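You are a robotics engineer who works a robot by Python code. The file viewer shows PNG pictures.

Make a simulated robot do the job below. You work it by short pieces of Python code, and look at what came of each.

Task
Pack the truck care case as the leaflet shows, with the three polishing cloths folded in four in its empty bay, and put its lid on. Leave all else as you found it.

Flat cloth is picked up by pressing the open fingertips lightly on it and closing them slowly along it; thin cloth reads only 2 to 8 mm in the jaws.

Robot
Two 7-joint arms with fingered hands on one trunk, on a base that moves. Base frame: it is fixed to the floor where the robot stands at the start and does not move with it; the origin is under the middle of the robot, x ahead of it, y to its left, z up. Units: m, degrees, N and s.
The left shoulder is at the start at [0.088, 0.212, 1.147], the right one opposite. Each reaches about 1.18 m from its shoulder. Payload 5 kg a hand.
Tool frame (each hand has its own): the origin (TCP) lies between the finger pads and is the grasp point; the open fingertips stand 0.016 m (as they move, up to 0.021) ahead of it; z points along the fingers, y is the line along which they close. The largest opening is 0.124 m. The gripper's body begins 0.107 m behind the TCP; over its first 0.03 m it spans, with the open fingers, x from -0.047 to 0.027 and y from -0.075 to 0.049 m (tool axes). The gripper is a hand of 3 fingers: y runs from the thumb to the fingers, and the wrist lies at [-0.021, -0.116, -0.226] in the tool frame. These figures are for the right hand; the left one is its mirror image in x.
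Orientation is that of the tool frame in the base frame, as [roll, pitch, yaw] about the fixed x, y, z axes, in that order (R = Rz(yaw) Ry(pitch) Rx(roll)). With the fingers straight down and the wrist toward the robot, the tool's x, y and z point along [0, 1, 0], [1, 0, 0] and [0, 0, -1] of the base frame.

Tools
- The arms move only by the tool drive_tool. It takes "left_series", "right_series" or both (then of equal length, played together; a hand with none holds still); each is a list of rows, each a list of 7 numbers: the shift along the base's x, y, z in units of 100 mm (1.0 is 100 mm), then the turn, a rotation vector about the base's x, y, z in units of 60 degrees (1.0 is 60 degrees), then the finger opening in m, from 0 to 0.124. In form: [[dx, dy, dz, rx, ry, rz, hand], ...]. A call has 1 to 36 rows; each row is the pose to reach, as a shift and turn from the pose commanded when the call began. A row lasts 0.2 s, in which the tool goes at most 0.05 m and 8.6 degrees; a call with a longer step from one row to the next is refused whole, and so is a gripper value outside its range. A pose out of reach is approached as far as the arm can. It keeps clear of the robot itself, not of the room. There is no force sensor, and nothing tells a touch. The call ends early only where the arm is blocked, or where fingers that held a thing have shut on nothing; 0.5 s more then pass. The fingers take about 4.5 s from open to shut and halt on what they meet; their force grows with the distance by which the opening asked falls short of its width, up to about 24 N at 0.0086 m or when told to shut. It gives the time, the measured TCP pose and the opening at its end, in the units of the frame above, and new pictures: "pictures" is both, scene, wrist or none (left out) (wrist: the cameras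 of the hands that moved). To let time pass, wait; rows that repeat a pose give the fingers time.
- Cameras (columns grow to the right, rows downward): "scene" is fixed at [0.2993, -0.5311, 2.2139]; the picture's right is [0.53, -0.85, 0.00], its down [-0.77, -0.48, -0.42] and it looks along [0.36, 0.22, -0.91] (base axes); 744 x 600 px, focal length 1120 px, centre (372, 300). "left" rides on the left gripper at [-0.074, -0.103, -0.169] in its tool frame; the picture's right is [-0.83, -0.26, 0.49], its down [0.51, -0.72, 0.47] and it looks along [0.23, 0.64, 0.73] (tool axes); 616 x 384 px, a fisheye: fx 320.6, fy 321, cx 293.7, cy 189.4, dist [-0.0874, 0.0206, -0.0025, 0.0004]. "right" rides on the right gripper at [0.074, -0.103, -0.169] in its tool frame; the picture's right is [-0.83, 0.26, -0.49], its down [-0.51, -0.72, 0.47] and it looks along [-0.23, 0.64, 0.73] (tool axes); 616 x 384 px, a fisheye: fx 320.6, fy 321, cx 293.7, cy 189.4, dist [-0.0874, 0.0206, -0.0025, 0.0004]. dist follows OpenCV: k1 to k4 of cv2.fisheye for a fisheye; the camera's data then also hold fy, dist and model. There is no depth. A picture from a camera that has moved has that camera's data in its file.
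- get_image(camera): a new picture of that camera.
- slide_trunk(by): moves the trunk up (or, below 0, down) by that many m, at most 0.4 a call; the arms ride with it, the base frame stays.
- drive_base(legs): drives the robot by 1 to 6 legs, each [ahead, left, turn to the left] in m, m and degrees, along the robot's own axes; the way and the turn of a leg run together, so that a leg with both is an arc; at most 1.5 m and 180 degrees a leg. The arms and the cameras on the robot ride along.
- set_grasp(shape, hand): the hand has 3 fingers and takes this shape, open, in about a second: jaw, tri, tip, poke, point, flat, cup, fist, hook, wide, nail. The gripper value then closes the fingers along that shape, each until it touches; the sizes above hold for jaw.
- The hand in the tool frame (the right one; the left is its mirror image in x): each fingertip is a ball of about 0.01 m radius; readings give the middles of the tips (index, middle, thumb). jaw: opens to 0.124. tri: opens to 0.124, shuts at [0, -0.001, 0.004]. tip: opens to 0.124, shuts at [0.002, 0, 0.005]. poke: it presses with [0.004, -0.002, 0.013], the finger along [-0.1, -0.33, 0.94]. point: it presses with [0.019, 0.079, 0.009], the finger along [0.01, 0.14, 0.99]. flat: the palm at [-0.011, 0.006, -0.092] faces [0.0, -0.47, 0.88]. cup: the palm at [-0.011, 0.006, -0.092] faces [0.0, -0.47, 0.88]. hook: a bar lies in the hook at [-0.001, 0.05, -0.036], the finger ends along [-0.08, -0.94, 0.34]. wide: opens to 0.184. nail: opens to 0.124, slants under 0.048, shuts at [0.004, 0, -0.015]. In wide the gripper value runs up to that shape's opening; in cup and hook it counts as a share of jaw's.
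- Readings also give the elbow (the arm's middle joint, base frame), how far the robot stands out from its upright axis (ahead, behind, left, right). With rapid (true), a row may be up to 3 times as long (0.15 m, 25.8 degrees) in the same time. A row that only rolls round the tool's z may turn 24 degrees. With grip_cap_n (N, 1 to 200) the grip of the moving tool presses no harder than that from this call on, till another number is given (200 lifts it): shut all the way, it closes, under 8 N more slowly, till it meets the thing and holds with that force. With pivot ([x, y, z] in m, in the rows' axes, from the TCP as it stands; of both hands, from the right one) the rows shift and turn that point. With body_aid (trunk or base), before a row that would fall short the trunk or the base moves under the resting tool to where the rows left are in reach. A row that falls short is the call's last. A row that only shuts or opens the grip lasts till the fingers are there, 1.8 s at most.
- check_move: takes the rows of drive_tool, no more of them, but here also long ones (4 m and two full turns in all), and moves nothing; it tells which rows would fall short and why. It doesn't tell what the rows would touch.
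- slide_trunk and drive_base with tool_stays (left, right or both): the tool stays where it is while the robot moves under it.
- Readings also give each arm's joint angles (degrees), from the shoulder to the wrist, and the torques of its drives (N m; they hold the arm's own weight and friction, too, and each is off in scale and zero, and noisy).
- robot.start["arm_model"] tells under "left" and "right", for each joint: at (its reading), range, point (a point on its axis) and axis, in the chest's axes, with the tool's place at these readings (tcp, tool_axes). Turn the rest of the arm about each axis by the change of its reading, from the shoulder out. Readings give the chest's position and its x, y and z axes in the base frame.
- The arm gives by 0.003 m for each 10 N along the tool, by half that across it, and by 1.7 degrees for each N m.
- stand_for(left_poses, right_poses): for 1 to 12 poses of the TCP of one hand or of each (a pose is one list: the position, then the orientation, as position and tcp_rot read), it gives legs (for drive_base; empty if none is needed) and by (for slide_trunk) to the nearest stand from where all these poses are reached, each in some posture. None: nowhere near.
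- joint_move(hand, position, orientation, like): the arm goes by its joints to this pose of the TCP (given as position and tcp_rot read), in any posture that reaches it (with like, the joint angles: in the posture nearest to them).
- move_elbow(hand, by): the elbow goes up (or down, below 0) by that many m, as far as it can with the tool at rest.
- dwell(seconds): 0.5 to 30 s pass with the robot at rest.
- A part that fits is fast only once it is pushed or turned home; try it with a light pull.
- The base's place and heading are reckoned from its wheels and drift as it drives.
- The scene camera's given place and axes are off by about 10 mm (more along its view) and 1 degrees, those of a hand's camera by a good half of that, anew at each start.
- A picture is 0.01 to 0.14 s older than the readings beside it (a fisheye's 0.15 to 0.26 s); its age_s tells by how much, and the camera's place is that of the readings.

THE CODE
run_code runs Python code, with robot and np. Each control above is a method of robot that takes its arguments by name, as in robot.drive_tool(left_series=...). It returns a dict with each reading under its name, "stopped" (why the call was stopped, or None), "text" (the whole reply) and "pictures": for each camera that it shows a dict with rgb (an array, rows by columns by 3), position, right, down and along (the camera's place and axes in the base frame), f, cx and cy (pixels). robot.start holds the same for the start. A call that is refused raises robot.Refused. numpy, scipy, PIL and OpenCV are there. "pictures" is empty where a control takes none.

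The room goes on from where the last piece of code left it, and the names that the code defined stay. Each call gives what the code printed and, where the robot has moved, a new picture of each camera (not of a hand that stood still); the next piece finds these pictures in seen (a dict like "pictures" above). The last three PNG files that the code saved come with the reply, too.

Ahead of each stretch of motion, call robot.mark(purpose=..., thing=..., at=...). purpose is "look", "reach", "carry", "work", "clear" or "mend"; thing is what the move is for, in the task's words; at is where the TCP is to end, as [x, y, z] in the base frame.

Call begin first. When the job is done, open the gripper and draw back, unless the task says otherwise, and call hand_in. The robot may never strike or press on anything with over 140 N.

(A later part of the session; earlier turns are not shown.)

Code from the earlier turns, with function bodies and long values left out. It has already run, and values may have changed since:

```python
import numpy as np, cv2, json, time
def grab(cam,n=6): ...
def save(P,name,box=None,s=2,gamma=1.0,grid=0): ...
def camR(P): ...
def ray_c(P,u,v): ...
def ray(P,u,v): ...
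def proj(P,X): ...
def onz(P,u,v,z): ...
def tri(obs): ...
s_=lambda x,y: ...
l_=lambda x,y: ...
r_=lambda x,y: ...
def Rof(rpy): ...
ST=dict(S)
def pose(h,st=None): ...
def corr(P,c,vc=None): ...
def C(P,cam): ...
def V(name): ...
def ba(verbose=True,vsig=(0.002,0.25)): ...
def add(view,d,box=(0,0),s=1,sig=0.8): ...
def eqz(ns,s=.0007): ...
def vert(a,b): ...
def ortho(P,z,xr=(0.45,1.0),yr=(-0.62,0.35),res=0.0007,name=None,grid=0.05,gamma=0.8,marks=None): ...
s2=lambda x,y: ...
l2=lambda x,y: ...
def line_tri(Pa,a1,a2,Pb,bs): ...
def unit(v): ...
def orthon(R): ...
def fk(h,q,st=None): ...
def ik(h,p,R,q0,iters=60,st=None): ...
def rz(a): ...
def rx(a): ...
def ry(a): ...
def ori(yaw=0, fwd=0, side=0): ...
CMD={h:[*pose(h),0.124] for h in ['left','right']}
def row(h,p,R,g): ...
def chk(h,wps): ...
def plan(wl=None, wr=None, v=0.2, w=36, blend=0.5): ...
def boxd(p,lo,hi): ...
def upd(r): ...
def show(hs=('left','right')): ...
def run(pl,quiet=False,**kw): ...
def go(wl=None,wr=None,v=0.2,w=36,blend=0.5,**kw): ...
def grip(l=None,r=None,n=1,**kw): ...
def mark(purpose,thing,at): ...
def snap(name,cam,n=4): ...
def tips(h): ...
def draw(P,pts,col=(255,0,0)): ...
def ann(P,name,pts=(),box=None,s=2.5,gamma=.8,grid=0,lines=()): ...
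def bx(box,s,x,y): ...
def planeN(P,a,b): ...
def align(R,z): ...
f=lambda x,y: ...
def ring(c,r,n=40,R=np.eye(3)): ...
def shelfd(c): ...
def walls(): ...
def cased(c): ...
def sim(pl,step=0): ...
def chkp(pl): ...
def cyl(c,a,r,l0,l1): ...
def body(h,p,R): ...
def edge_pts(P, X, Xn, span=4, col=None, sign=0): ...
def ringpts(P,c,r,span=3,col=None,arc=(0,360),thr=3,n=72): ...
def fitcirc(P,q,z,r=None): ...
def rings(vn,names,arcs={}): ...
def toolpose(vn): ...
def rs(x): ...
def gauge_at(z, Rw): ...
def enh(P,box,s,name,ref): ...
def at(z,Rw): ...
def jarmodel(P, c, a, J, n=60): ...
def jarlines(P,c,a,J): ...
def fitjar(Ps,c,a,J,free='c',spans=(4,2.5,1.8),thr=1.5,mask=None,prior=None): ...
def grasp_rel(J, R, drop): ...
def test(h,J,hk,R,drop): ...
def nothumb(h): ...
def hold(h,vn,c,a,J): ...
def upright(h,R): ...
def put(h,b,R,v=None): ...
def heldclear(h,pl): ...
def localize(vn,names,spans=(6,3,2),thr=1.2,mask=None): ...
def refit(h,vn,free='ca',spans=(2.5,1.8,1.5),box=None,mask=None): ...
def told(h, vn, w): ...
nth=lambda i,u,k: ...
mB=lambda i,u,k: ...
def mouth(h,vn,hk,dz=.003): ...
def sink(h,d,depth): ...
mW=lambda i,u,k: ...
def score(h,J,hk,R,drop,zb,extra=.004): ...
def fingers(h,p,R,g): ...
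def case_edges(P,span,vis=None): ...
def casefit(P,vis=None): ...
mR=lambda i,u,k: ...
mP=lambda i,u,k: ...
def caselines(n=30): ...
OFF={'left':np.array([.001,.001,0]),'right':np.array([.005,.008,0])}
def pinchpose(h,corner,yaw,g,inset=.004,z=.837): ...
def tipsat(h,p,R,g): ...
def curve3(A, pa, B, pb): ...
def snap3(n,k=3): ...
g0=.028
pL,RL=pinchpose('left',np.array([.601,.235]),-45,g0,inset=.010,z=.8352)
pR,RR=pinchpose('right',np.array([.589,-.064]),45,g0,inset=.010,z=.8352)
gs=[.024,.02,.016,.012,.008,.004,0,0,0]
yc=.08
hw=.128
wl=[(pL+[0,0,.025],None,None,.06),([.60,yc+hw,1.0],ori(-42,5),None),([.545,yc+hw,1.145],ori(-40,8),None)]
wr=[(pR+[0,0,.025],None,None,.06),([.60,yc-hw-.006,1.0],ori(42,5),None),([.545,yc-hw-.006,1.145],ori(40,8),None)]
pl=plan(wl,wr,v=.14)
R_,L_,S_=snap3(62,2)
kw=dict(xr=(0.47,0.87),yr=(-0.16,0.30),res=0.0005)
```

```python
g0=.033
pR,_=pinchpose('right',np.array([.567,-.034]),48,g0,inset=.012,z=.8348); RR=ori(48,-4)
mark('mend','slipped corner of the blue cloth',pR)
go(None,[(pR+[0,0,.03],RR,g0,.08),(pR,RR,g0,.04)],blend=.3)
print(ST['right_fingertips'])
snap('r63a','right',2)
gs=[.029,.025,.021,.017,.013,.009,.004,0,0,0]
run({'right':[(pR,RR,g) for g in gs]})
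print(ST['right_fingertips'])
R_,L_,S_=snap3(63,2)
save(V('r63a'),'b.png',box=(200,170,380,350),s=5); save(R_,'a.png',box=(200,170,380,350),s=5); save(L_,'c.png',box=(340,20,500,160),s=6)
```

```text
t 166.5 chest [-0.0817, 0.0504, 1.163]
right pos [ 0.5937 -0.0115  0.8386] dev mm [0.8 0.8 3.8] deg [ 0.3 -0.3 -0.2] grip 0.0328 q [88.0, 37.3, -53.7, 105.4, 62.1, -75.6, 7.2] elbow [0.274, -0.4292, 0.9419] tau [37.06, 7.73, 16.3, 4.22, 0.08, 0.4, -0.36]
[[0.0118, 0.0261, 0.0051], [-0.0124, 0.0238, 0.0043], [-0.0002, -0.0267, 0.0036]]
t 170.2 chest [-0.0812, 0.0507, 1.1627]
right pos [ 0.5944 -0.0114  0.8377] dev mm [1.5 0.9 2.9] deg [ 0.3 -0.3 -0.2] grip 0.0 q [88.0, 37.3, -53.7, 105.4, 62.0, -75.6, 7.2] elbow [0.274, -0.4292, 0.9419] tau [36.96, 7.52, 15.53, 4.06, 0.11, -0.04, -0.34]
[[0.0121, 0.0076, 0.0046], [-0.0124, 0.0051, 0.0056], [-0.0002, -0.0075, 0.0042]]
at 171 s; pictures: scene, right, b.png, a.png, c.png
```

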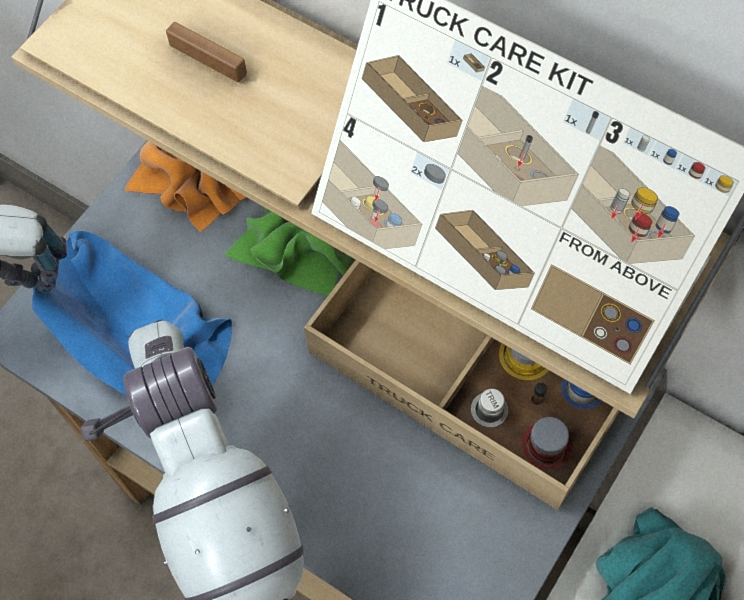

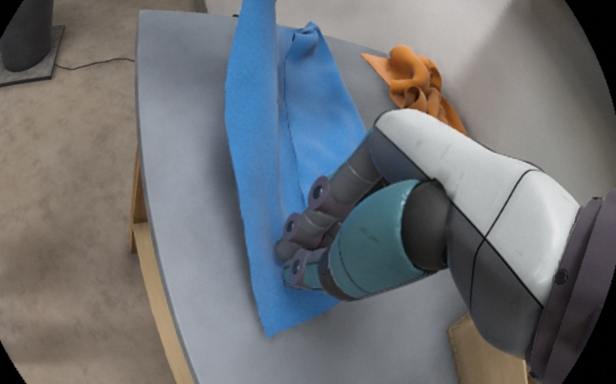

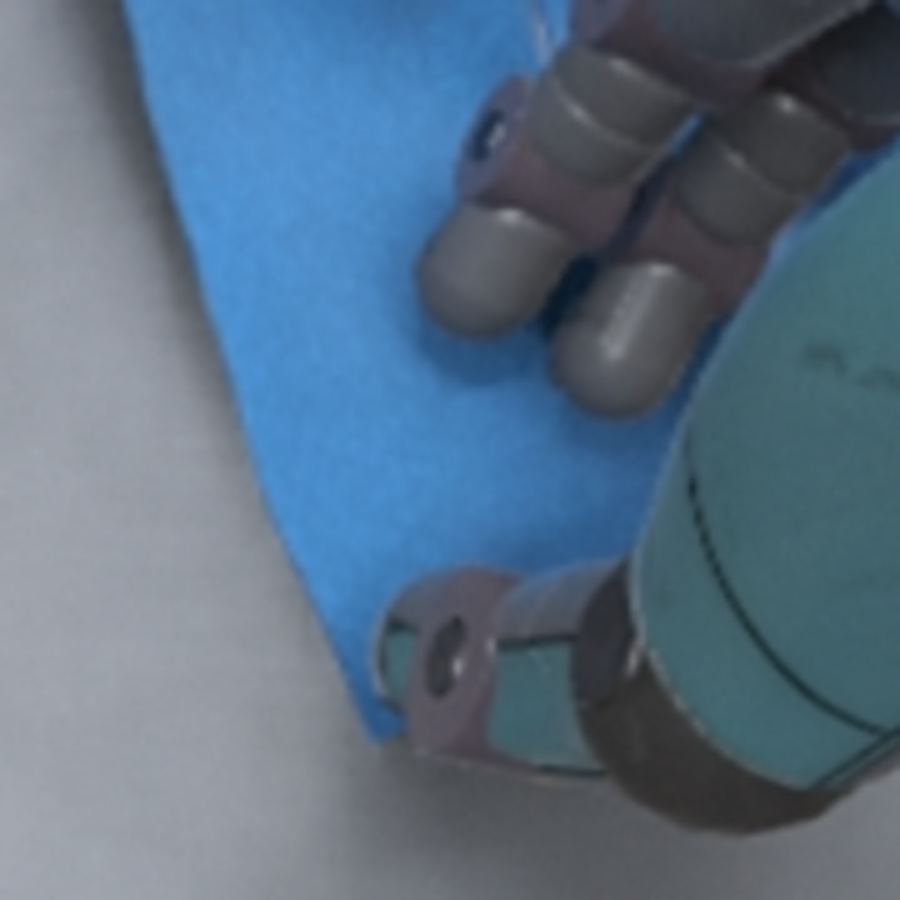

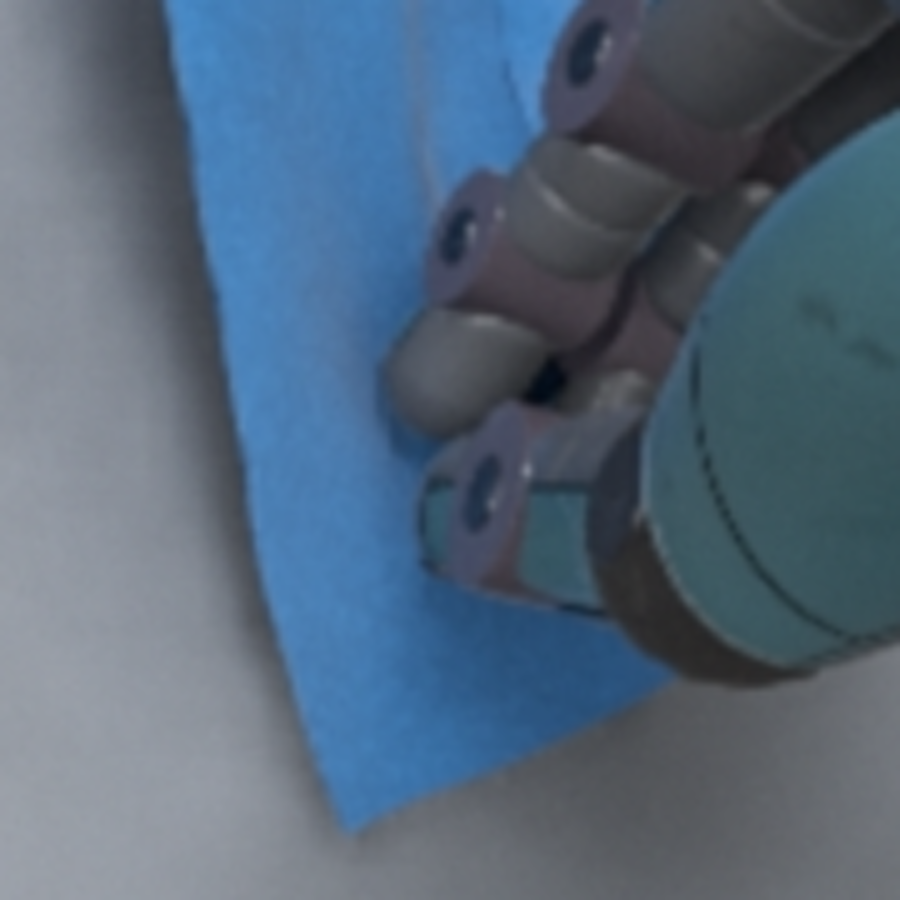

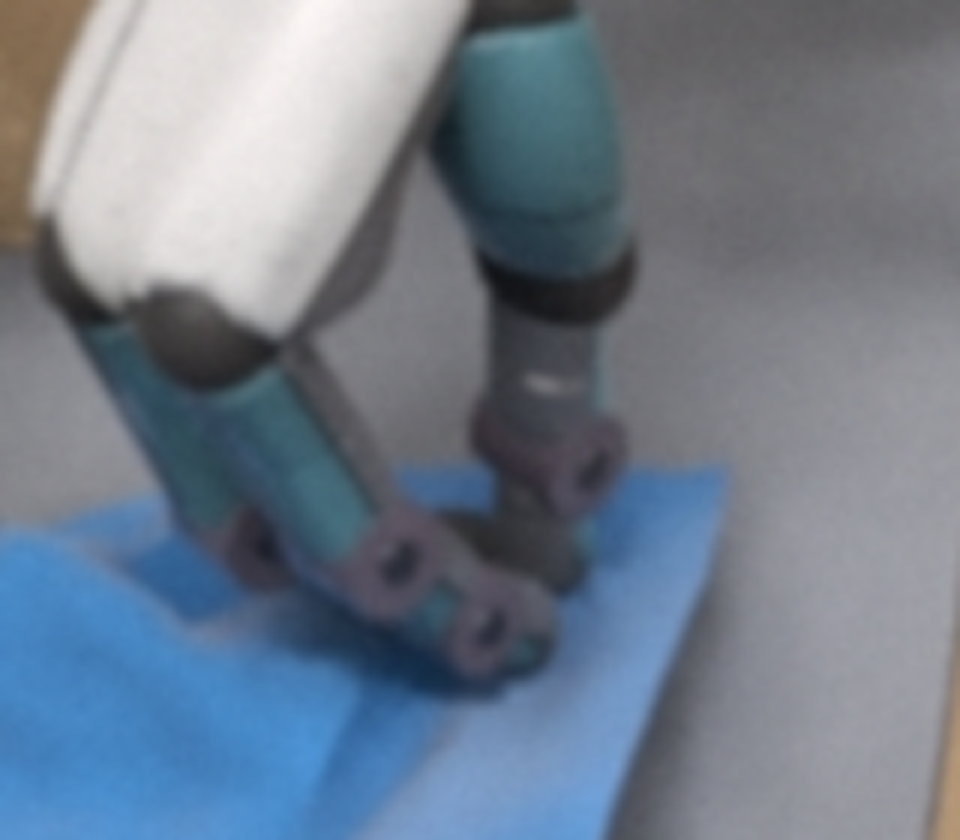

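```python
mark('mend','slipped corner of the blue cloth',pR)
pR2=pR+[0,0,.0006]; RR2=ori(48,3.5)
run({'right':[(pR+[0,0,.0015],RR,.008),(pR+[0,0,.0015],RR,.016),(pR+[0,0,.0015],RR,.024),(pR+[0,0,.0015],RR,.033),(pR+[0,0,.0015],ori(48,0),.033),(pR2,RR2,.033)]})
print(ST['right_fingertips'])
R_,L_,S_=snap3(64,2)
save(R_,'a.png',box=(200,170,380,350),s=5); save(L_,'c.png',box=(340,20,500,160),s=6)
```

```text
t 173.3 chest [-0.0819, 0.0503, 1.1628]
right pos [ 0.5927 -0.013   0.8383] dev mm [-0.2 -0.7  2.9] deg [-0.1  0.2 -0.2] grip 0.0323 q [84.2, 39.9, -51.2, 108.4, 60.8, -68.6, 6.6] elbow [0.2498, -0.4472, 0.929] tau [36.97, 8.51, 17.32, 4.17, -0.2, 1.33, -0.31]
[[0.0117, 0.0258, 0.0047], [-0.0118, 0.0262, 0.0039], [0.0009, -0.0187, 0.0023]]
at 174 s; pictures: scene, right, a.png, c.png
```

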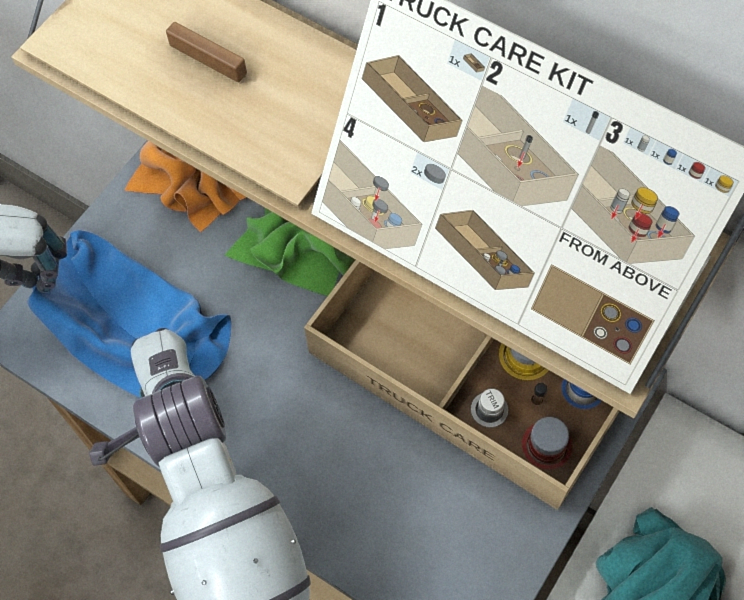

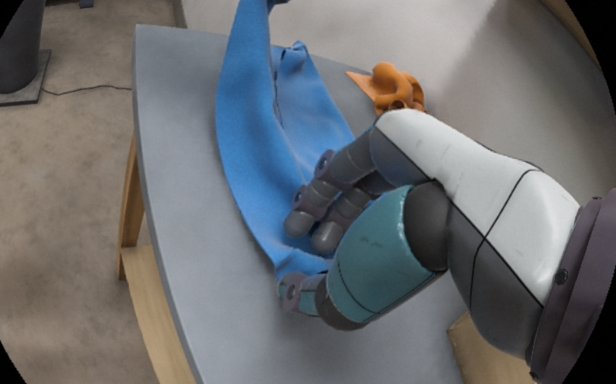

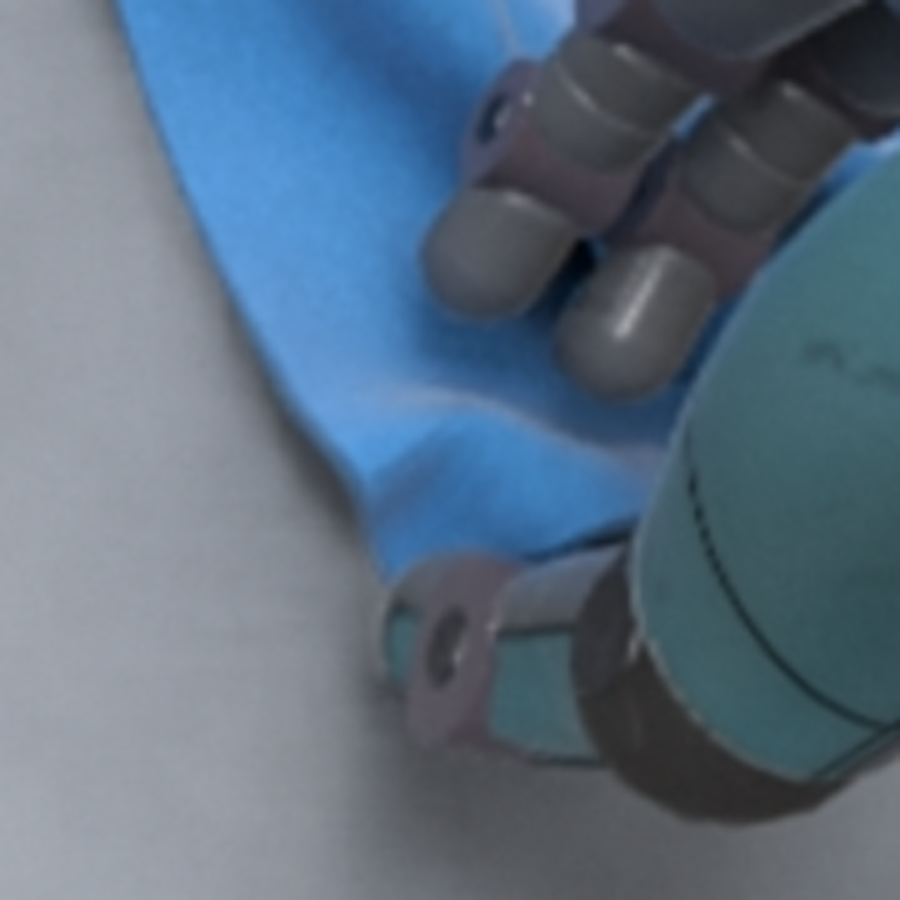

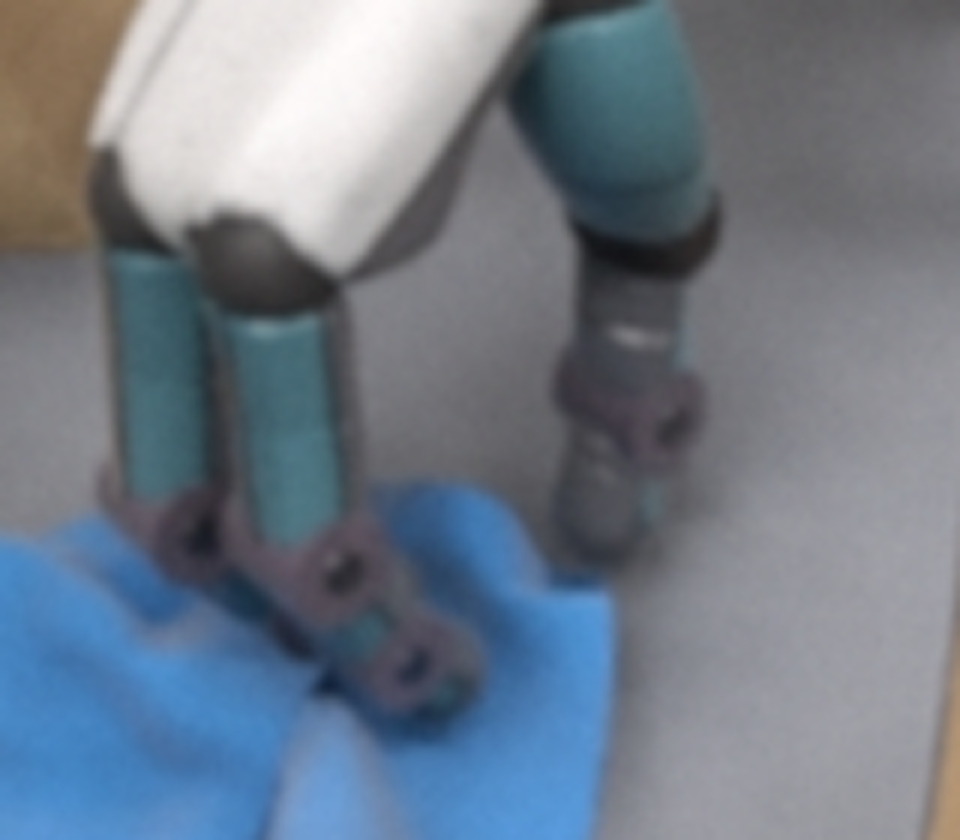

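```python
pR3=pR2+[-.001,.001,.0012]
gs=[.029,.025,.021,.017,.013,.009,.004,0,0,0]
run({'right':[(pR3,RR2,g) for g in gs]})
print(ST['right_fingertips'])
R_,L_,S_=snap3(65,2)
save(R_,'a.png',box=(200,170,380,350),s=5); save(L_,'c.png',box=(340,20,500,160),s=6)
```

```text
t 176.2 chest [-0.0809, 0.0505, 1.1628]
right pos [ 0.5925 -0.0108  0.8365] dev mm [ 0.6  0.5 -0.1] deg [ 0.2  0.1 -0.2] grip 0.0108 q [83.9, 39.8, -51.2, 108.6, 60.5, -68.2, 6.7] elbow [0.2488, -0.4469, 0.927] tau [39.45, 8.96, 19.36, 4.94, -0.06, 1.28, -0.31]
[[0.0128, 0.0136, 0.004], [-0.0121, 0.0127, 0.0025], [0.0015, -0.0031, -0.0001]]
at 176 s; pictures: scene, right, a.png, c.png
```

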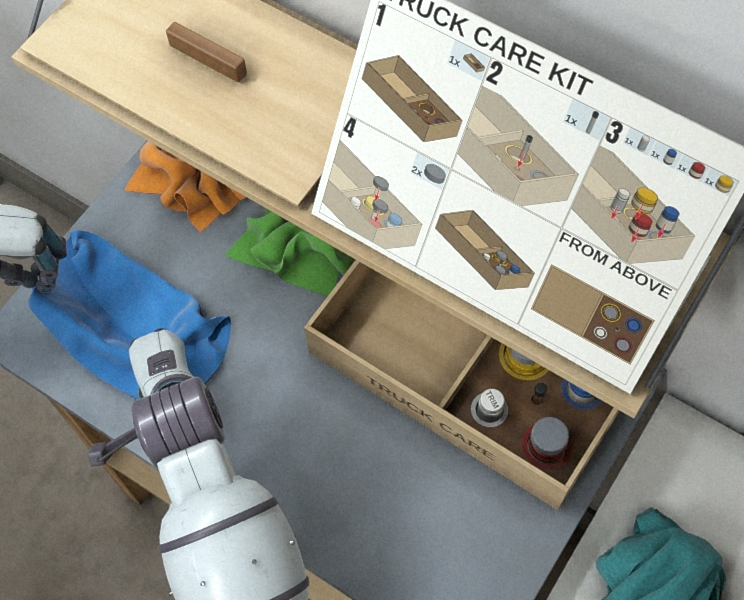

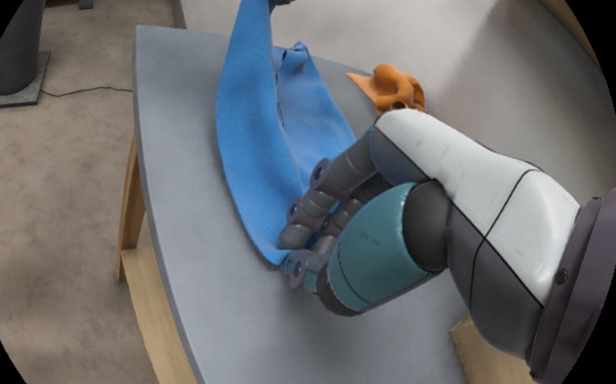

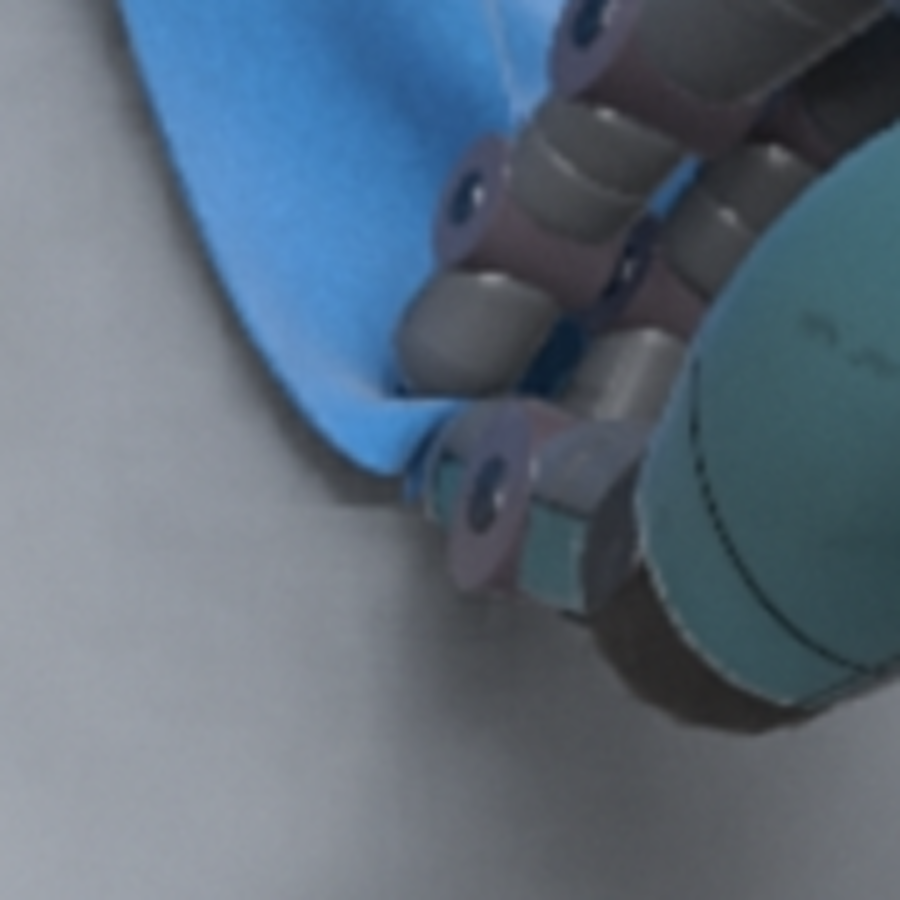

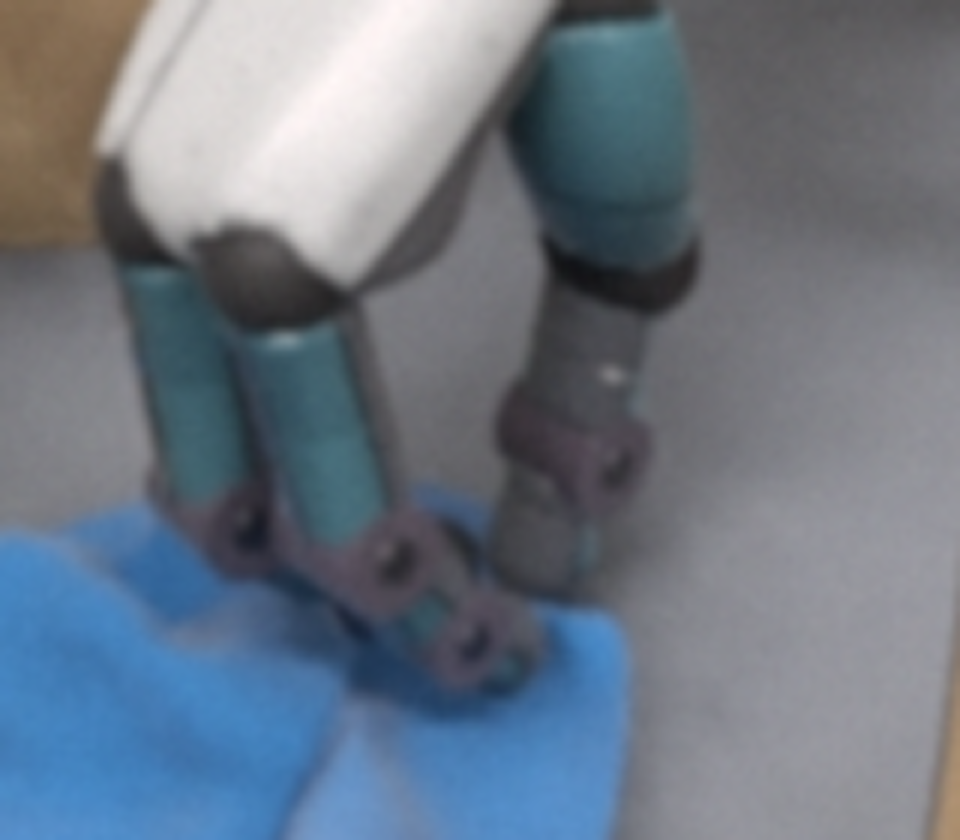

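```python
a=CMD['left'][0]
wl=[(a,None,0.),([.60,.205,.99],ori(-44,5),None),([.545,.205,1.145],ori(-42,8),None)]
wr=[(pR3+[0,0,.03],None,0.,.07),([.598,-.045,.98],ori(45,5),None),([.545,-.052,1.145],ori(42,8),None)]
pl=plan(wl,wr,v=.13); sim(pl)
mark('work','lift the blue cloth by two corners',wr[-1][0])
run(pl)
R_,L_,S_=snap3(66,1)
save(R_,'a.png',s=2); save(L_,'b.png',s=2)
```

```text
left 16 rows; clear shelf 0.139 case 0.335 fingers-case 0.317 table 0.164; ik err 0.0002; max dq 2 [129.  59. -72. 115.  91. -67.  18.]
right 16 rows; clear shelf 0.138 case 0.158 fingers-case 0.155 table 0.075; ik err 0.0002; max dq 2 [105.  42. -40. 115.  76. -88.  20.]
 hands apart: min 0.130 at row 2, end 0.165
t 179.8 chest [-0.0811, 0.0504, 1.1656]
left pos [0.5461 0.2044 1.1444] dev mm [ 1.1 -0.6 -0.6] deg [-0.   0.1 -0. ] grip 0.0048 q [128.3, 58.9, -71.1, 115.0, 90.3, -67.0, 17.5] elbow [0.2112, 0.6541, 1.193] tau [30.06, -2.35, 22.75, -4.04, -0.51, 1.47, -0.22]
right pos [ 0.5457 -0.052   1.1439] dev mm [ 0.7  0.  -1.1] deg [-0.   0.5 -0.1] grip 0.0077 q [105.1, 42.4, -40.1, 115.2, 75.9, -88.0, 20.3] elbow [0.2952, -0.467, 1.0691] tau [41.02, 5.02, 18.35, -0.97, -0.35, 1.71, -0.32]
at 180 s; pictures: scene, right, left, a.png, b.png
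```

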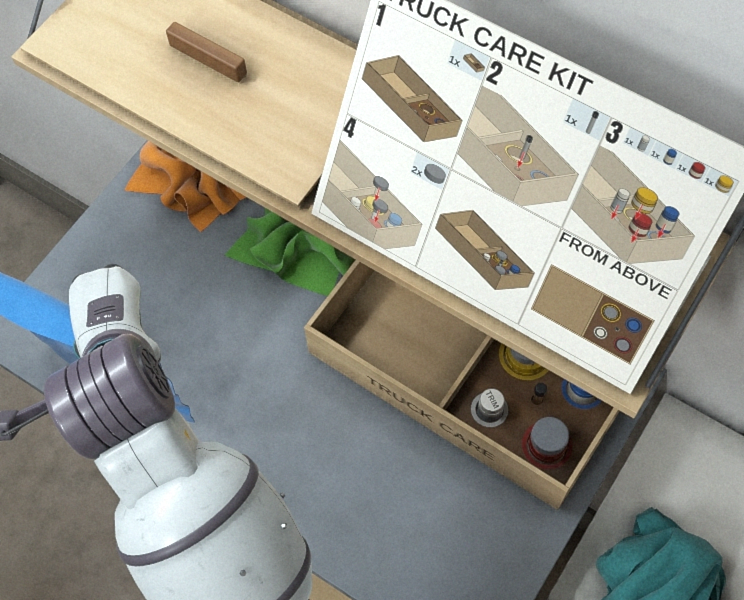

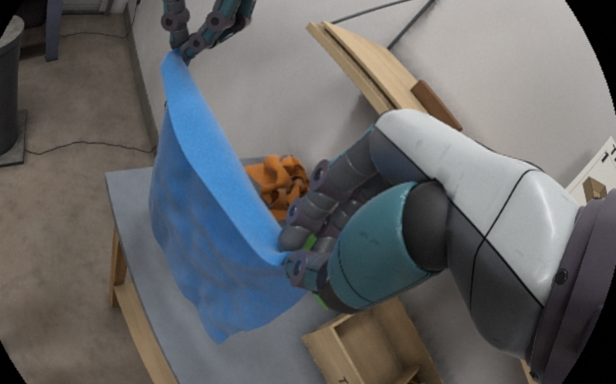

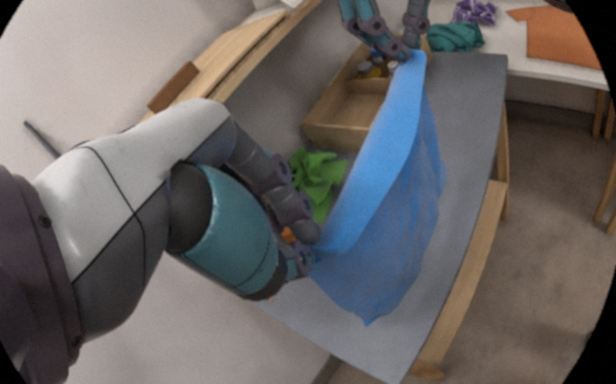

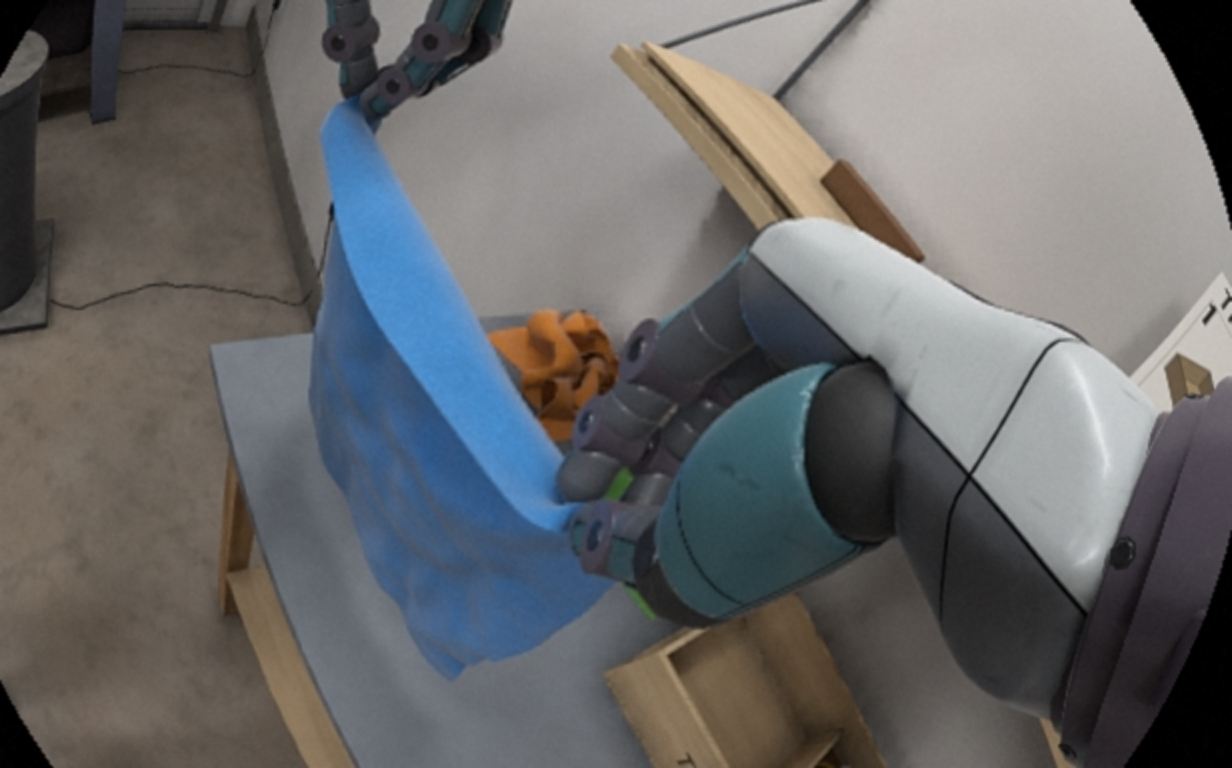

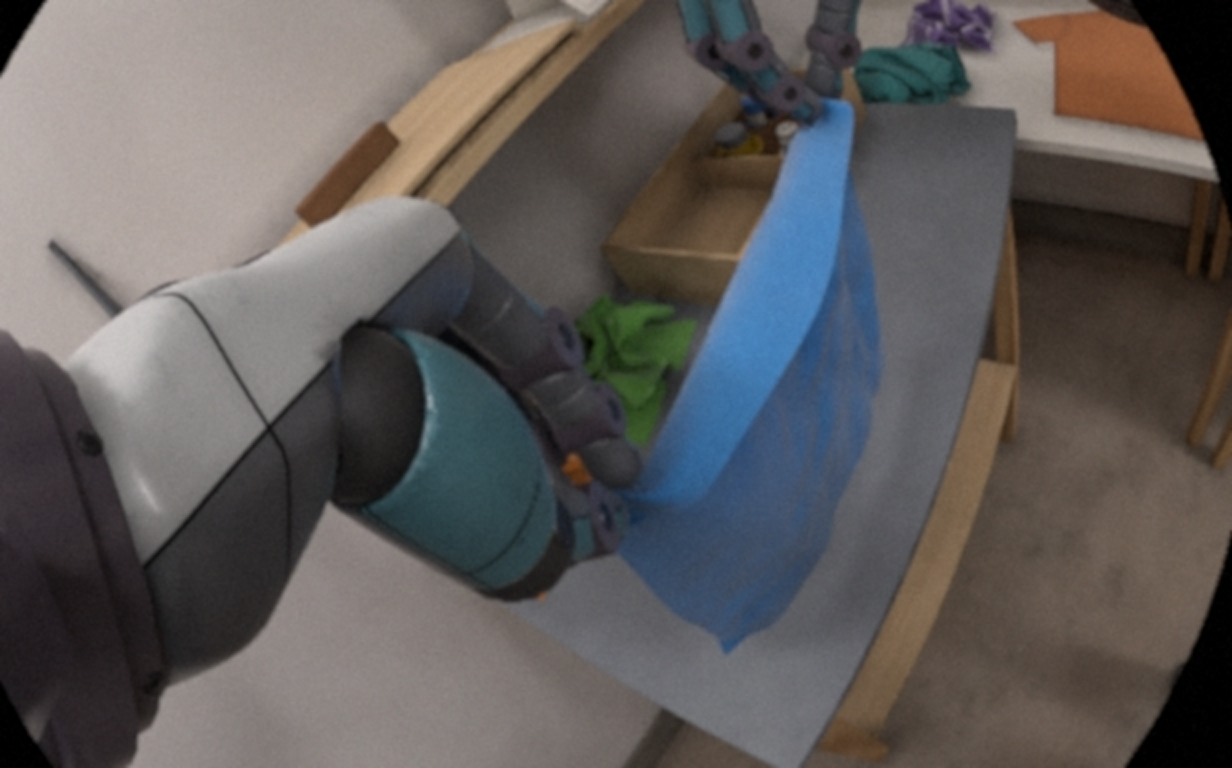

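```python
R_,L_,S_=snap3(67,2)
save(R_,'a.png',box=(130,130,330,360),s=4.5,grid=10,gamma=.8); save(L_,'b.png',box=(290,110,470,340),s=4.5,grid=10,gamma=.7); save(S_,'c.png',box=(130,360,230,450),s=8,grid=10)
```

```text
at 182 s; pictures: a.png, b.png, c.png
```

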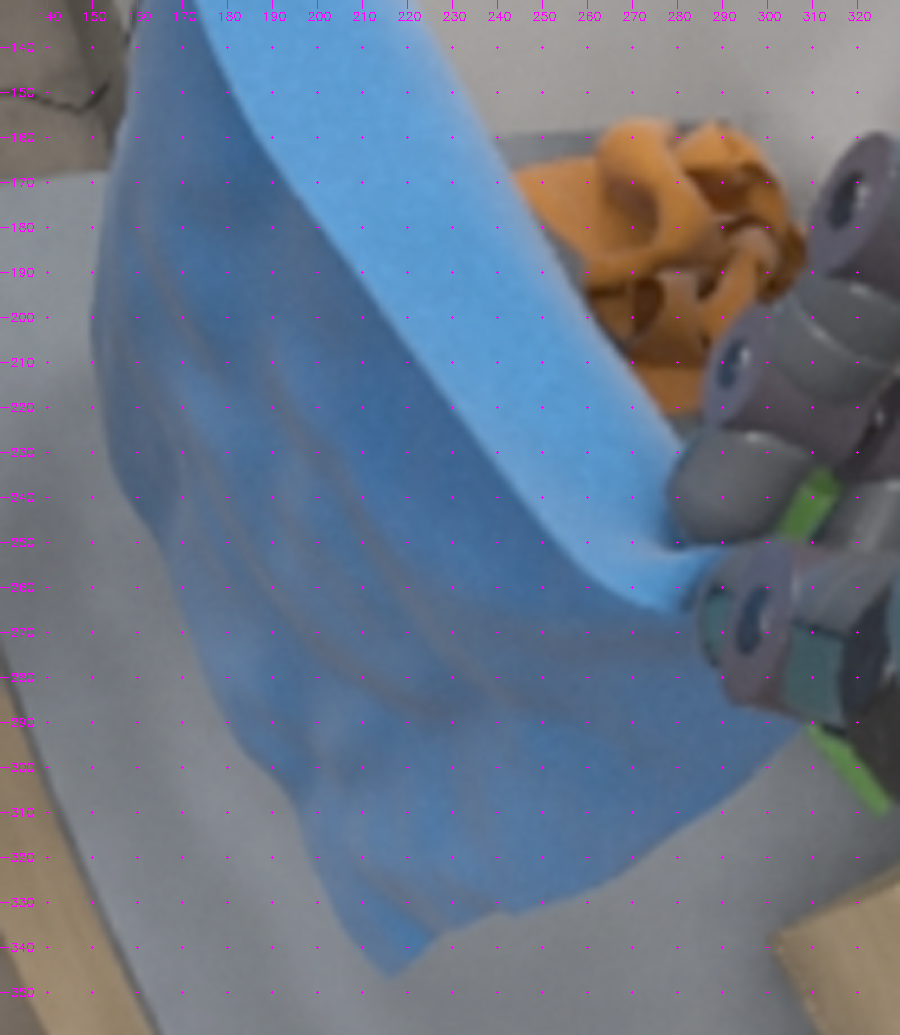

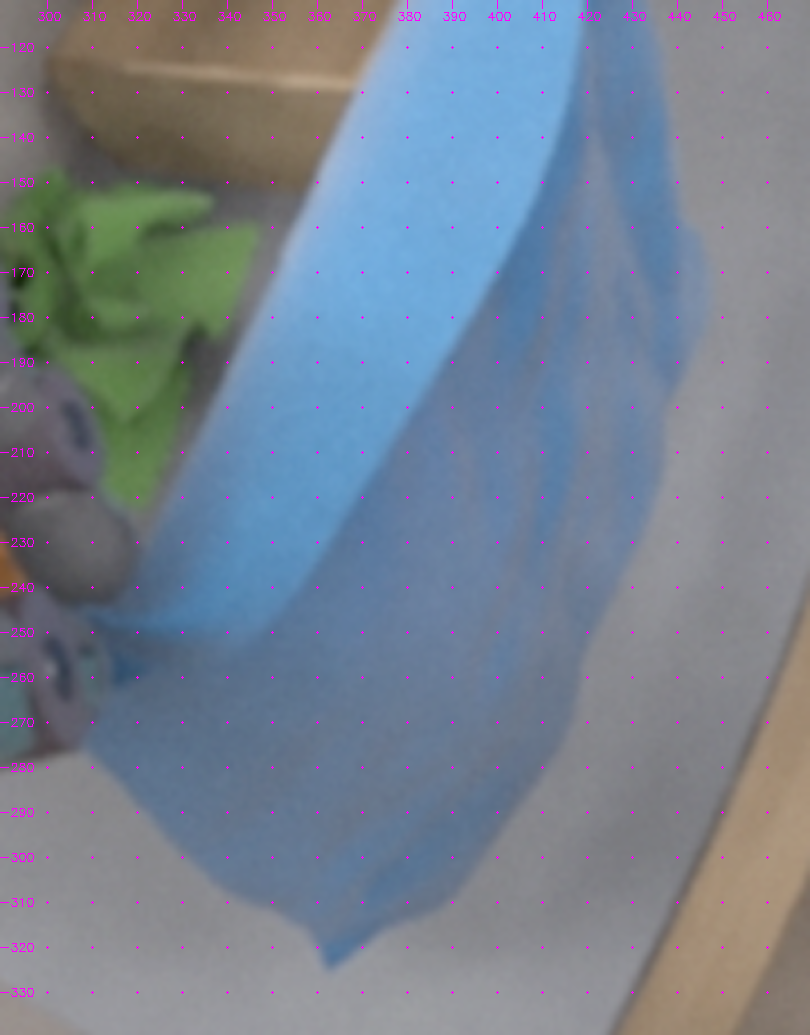

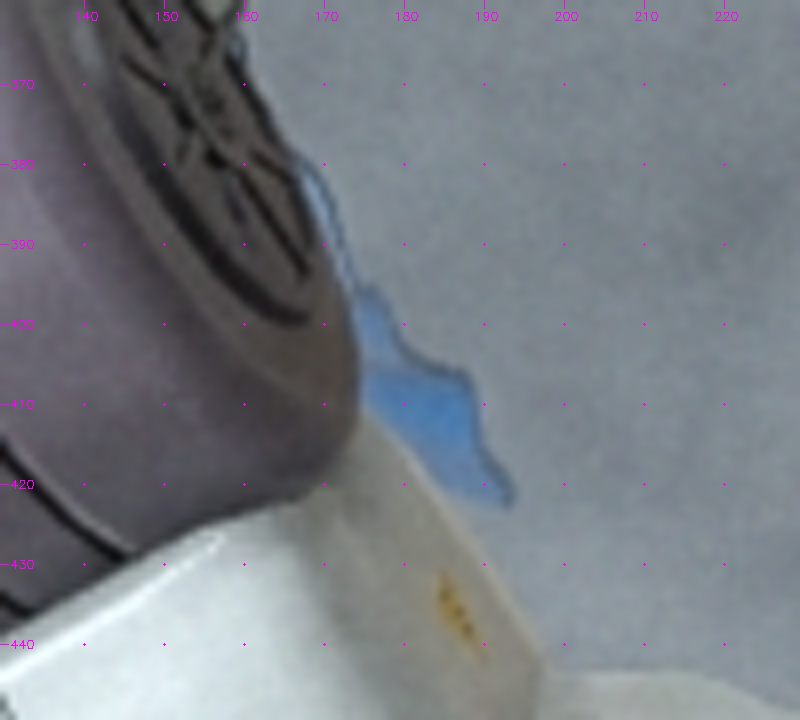

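```python
print('BR',tri([(R_,216.5,346.5),(S_,193.5,422.5)]),tri([(R_,216.5,346.5),(L_,447,170)]))
pb=[(130,158),(158,145),(151,190),(150,205),(154,230),(165,252),(172,272),(182,293),(194,307),(205,333),(216,346)]
pb=[(158,145),(153,170),(150,205),(154,230),(165,252),(172,272),(182,293),(194,307),(205,333),(216,346)]
pa=[(363,325),(375,316),(390,309),(402,293),(414,273),(420,250),(432,228),(438,200),(446,178)]
for u,x in zip(pa,curve3(L_,pa,R_,pb)): print(u,x)
pa=[(160,65),(166,100),(176,132),(198,175),(225,213),(252,250),(275,264)]
pb=[(345,251),(375,210),(400,172),(415,135),(422,90),(427,55)]
for u,x in zip(pa,curve3(R_,pa,L_,pb)): print(u,x)
```

```text
BR (array([ 0.5687, -0.07  ,  0.8752]), [array([-0.2,  0.2]), array([ 0. , -0.3])]) (array([ 0.5671, -0.0697,  0.8819]), [array([ 0.4, -0.2]), array([0.3, 0.1])])
(363, 325) [array([0.581, 0.215, 0.912])]
(375, 316) [array([0.574, 0.197, 0.906])]
(390, 309) [array([0.57 , 0.177, 0.878]), array([0.806, 0.088, 0.265]), array([0.825, 0.082, 0.219]), array([ 1.086, -0.016, -0.458])]
(402, 293) [array([0.56 , 0.151, 0.886]), array([0.69 , 0.078, 0.539])]
(414, 273) [array([0.549, 0.123, 0.906]), array([0.565, 0.111, 0.863])]
(420, 250) [array([0.528, 0.115, 0.976]), array([0.618, 0.026, 0.738]), array([ 0.667, -0.022,  0.61 ]), array([ 0.677, -0.033,  0.582])]
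(432, 228) [array([0.519, 0.092, 0.991]), array([0.572, 0.023, 0.845])]
(438, 200) [array([0.505, 0.084, 1.041]), array([ 0.6  , -0.061,  0.793])]
(446, 178) [array([0.496, 0.071, 1.063]), array([ 0.569, -0.062,  0.87 ])]
(160, 65) [array([0.515, 0.173, 1.133]), array([0.482, 0.103, 1.182])]
(166, 100) [array([0.513, 0.129, 1.126]), array([0.495, 0.098, 1.153])]
(176, 132) [array([0.523, 0.107, 1.106]), array([0.513, 0.094, 1.121])]
(198, 175) [array([0.571, 0.104, 1.038]), array([0.519, 0.052, 1.117])]
(225, 213) [array([0.524, 0.014, 1.121])]
(252, 250) [array([ 0.528, -0.019,  1.123])]
(275, 264) []
at 182 s; pictures: none, as the robot has not moved
```

```python
def both(pts,yc=.08,hw=.129,yaw=42):
    wl=[];wr=[]
    for p in pts:
        x,z,f=p[:3]; ex=tuple(p[3:])
        wl.append((np.array([x,yc+hw,z])-OFF['left'],ori(-yaw,f),None)+ex); wr.append((np.array([x,yc-hw,z])-OFF['right'],ori(yaw,f),None)+ex)
    return wl,wr
wl,wr=both([(.46,1.115,2,.12),(.465,1.015,2,.12),(.56,1.0,6),(.68,.975,10),(.755,.955,12)],hw=.126)
pl=plan(wl,wr,v=.11); sim(pl)
mark('work','lay the lower half of the blue cloth flat',wr[-1][0])
run(pl)
R_,L_,S_=snap3(68,2)
kw=dict(xr=(0.47,0.87),yr=(-0.16,0.30),res=0.0005)
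ortho(R_,0.823,name='b.png',**kw); ortho(L_,0.823,name='c.png',**kw); ortho(S_,0.823,name='a.png',**kw);
```

```text
left 24 rows; clear shelf 0.062 case 0.331 fingers-case 0.307 table 0.189; ik err 0.0002; max dq 4 [114.  46. -77.  87.  86. -47.  -3.]
right 24 rows; clear shelf 0.045 case 0.113 fingers-case 0.070 table 0.171; ik err 0.0002; max dq 4 [ 95.  34. -46.  87.  66. -65.  -3.]
 hands apart: min 0.157 at row 6, end 0.173
t 187.8 chest [-0.0808, 0.0505, 1.1629]
left pos [0.7548 0.2052 0.9549] dev mm [ 0.8  0.2 -0.1] deg [-0.1  0.1 -0.1] grip 0.0048 q [114.6, 46.3, -77.6, 87.0, 86.3, -47.2, -3.0] elbow [0.291, 0.5828, 1.1091] tau [40.12, 3.37, 24.4, 2.32, 0.03, 1.56, -0.19]
right pos [ 0.7555 -0.0525  0.9541] dev mm [ 0.7  0.8 -0.9] deg [0.1 0.2 0.1] grip 0.0077 q [95.3, 33.7, -46.1, 87.2, 66.7, -65.4, -3.4] elbow [0.3122, -0.4058, 0.9841] tau [50.43, 6.13, 20.32, 5.79, 0.06, 1.77, -0.24]
at 188 s; pictures: scene, right, left, b.png, c.png, a.png
```

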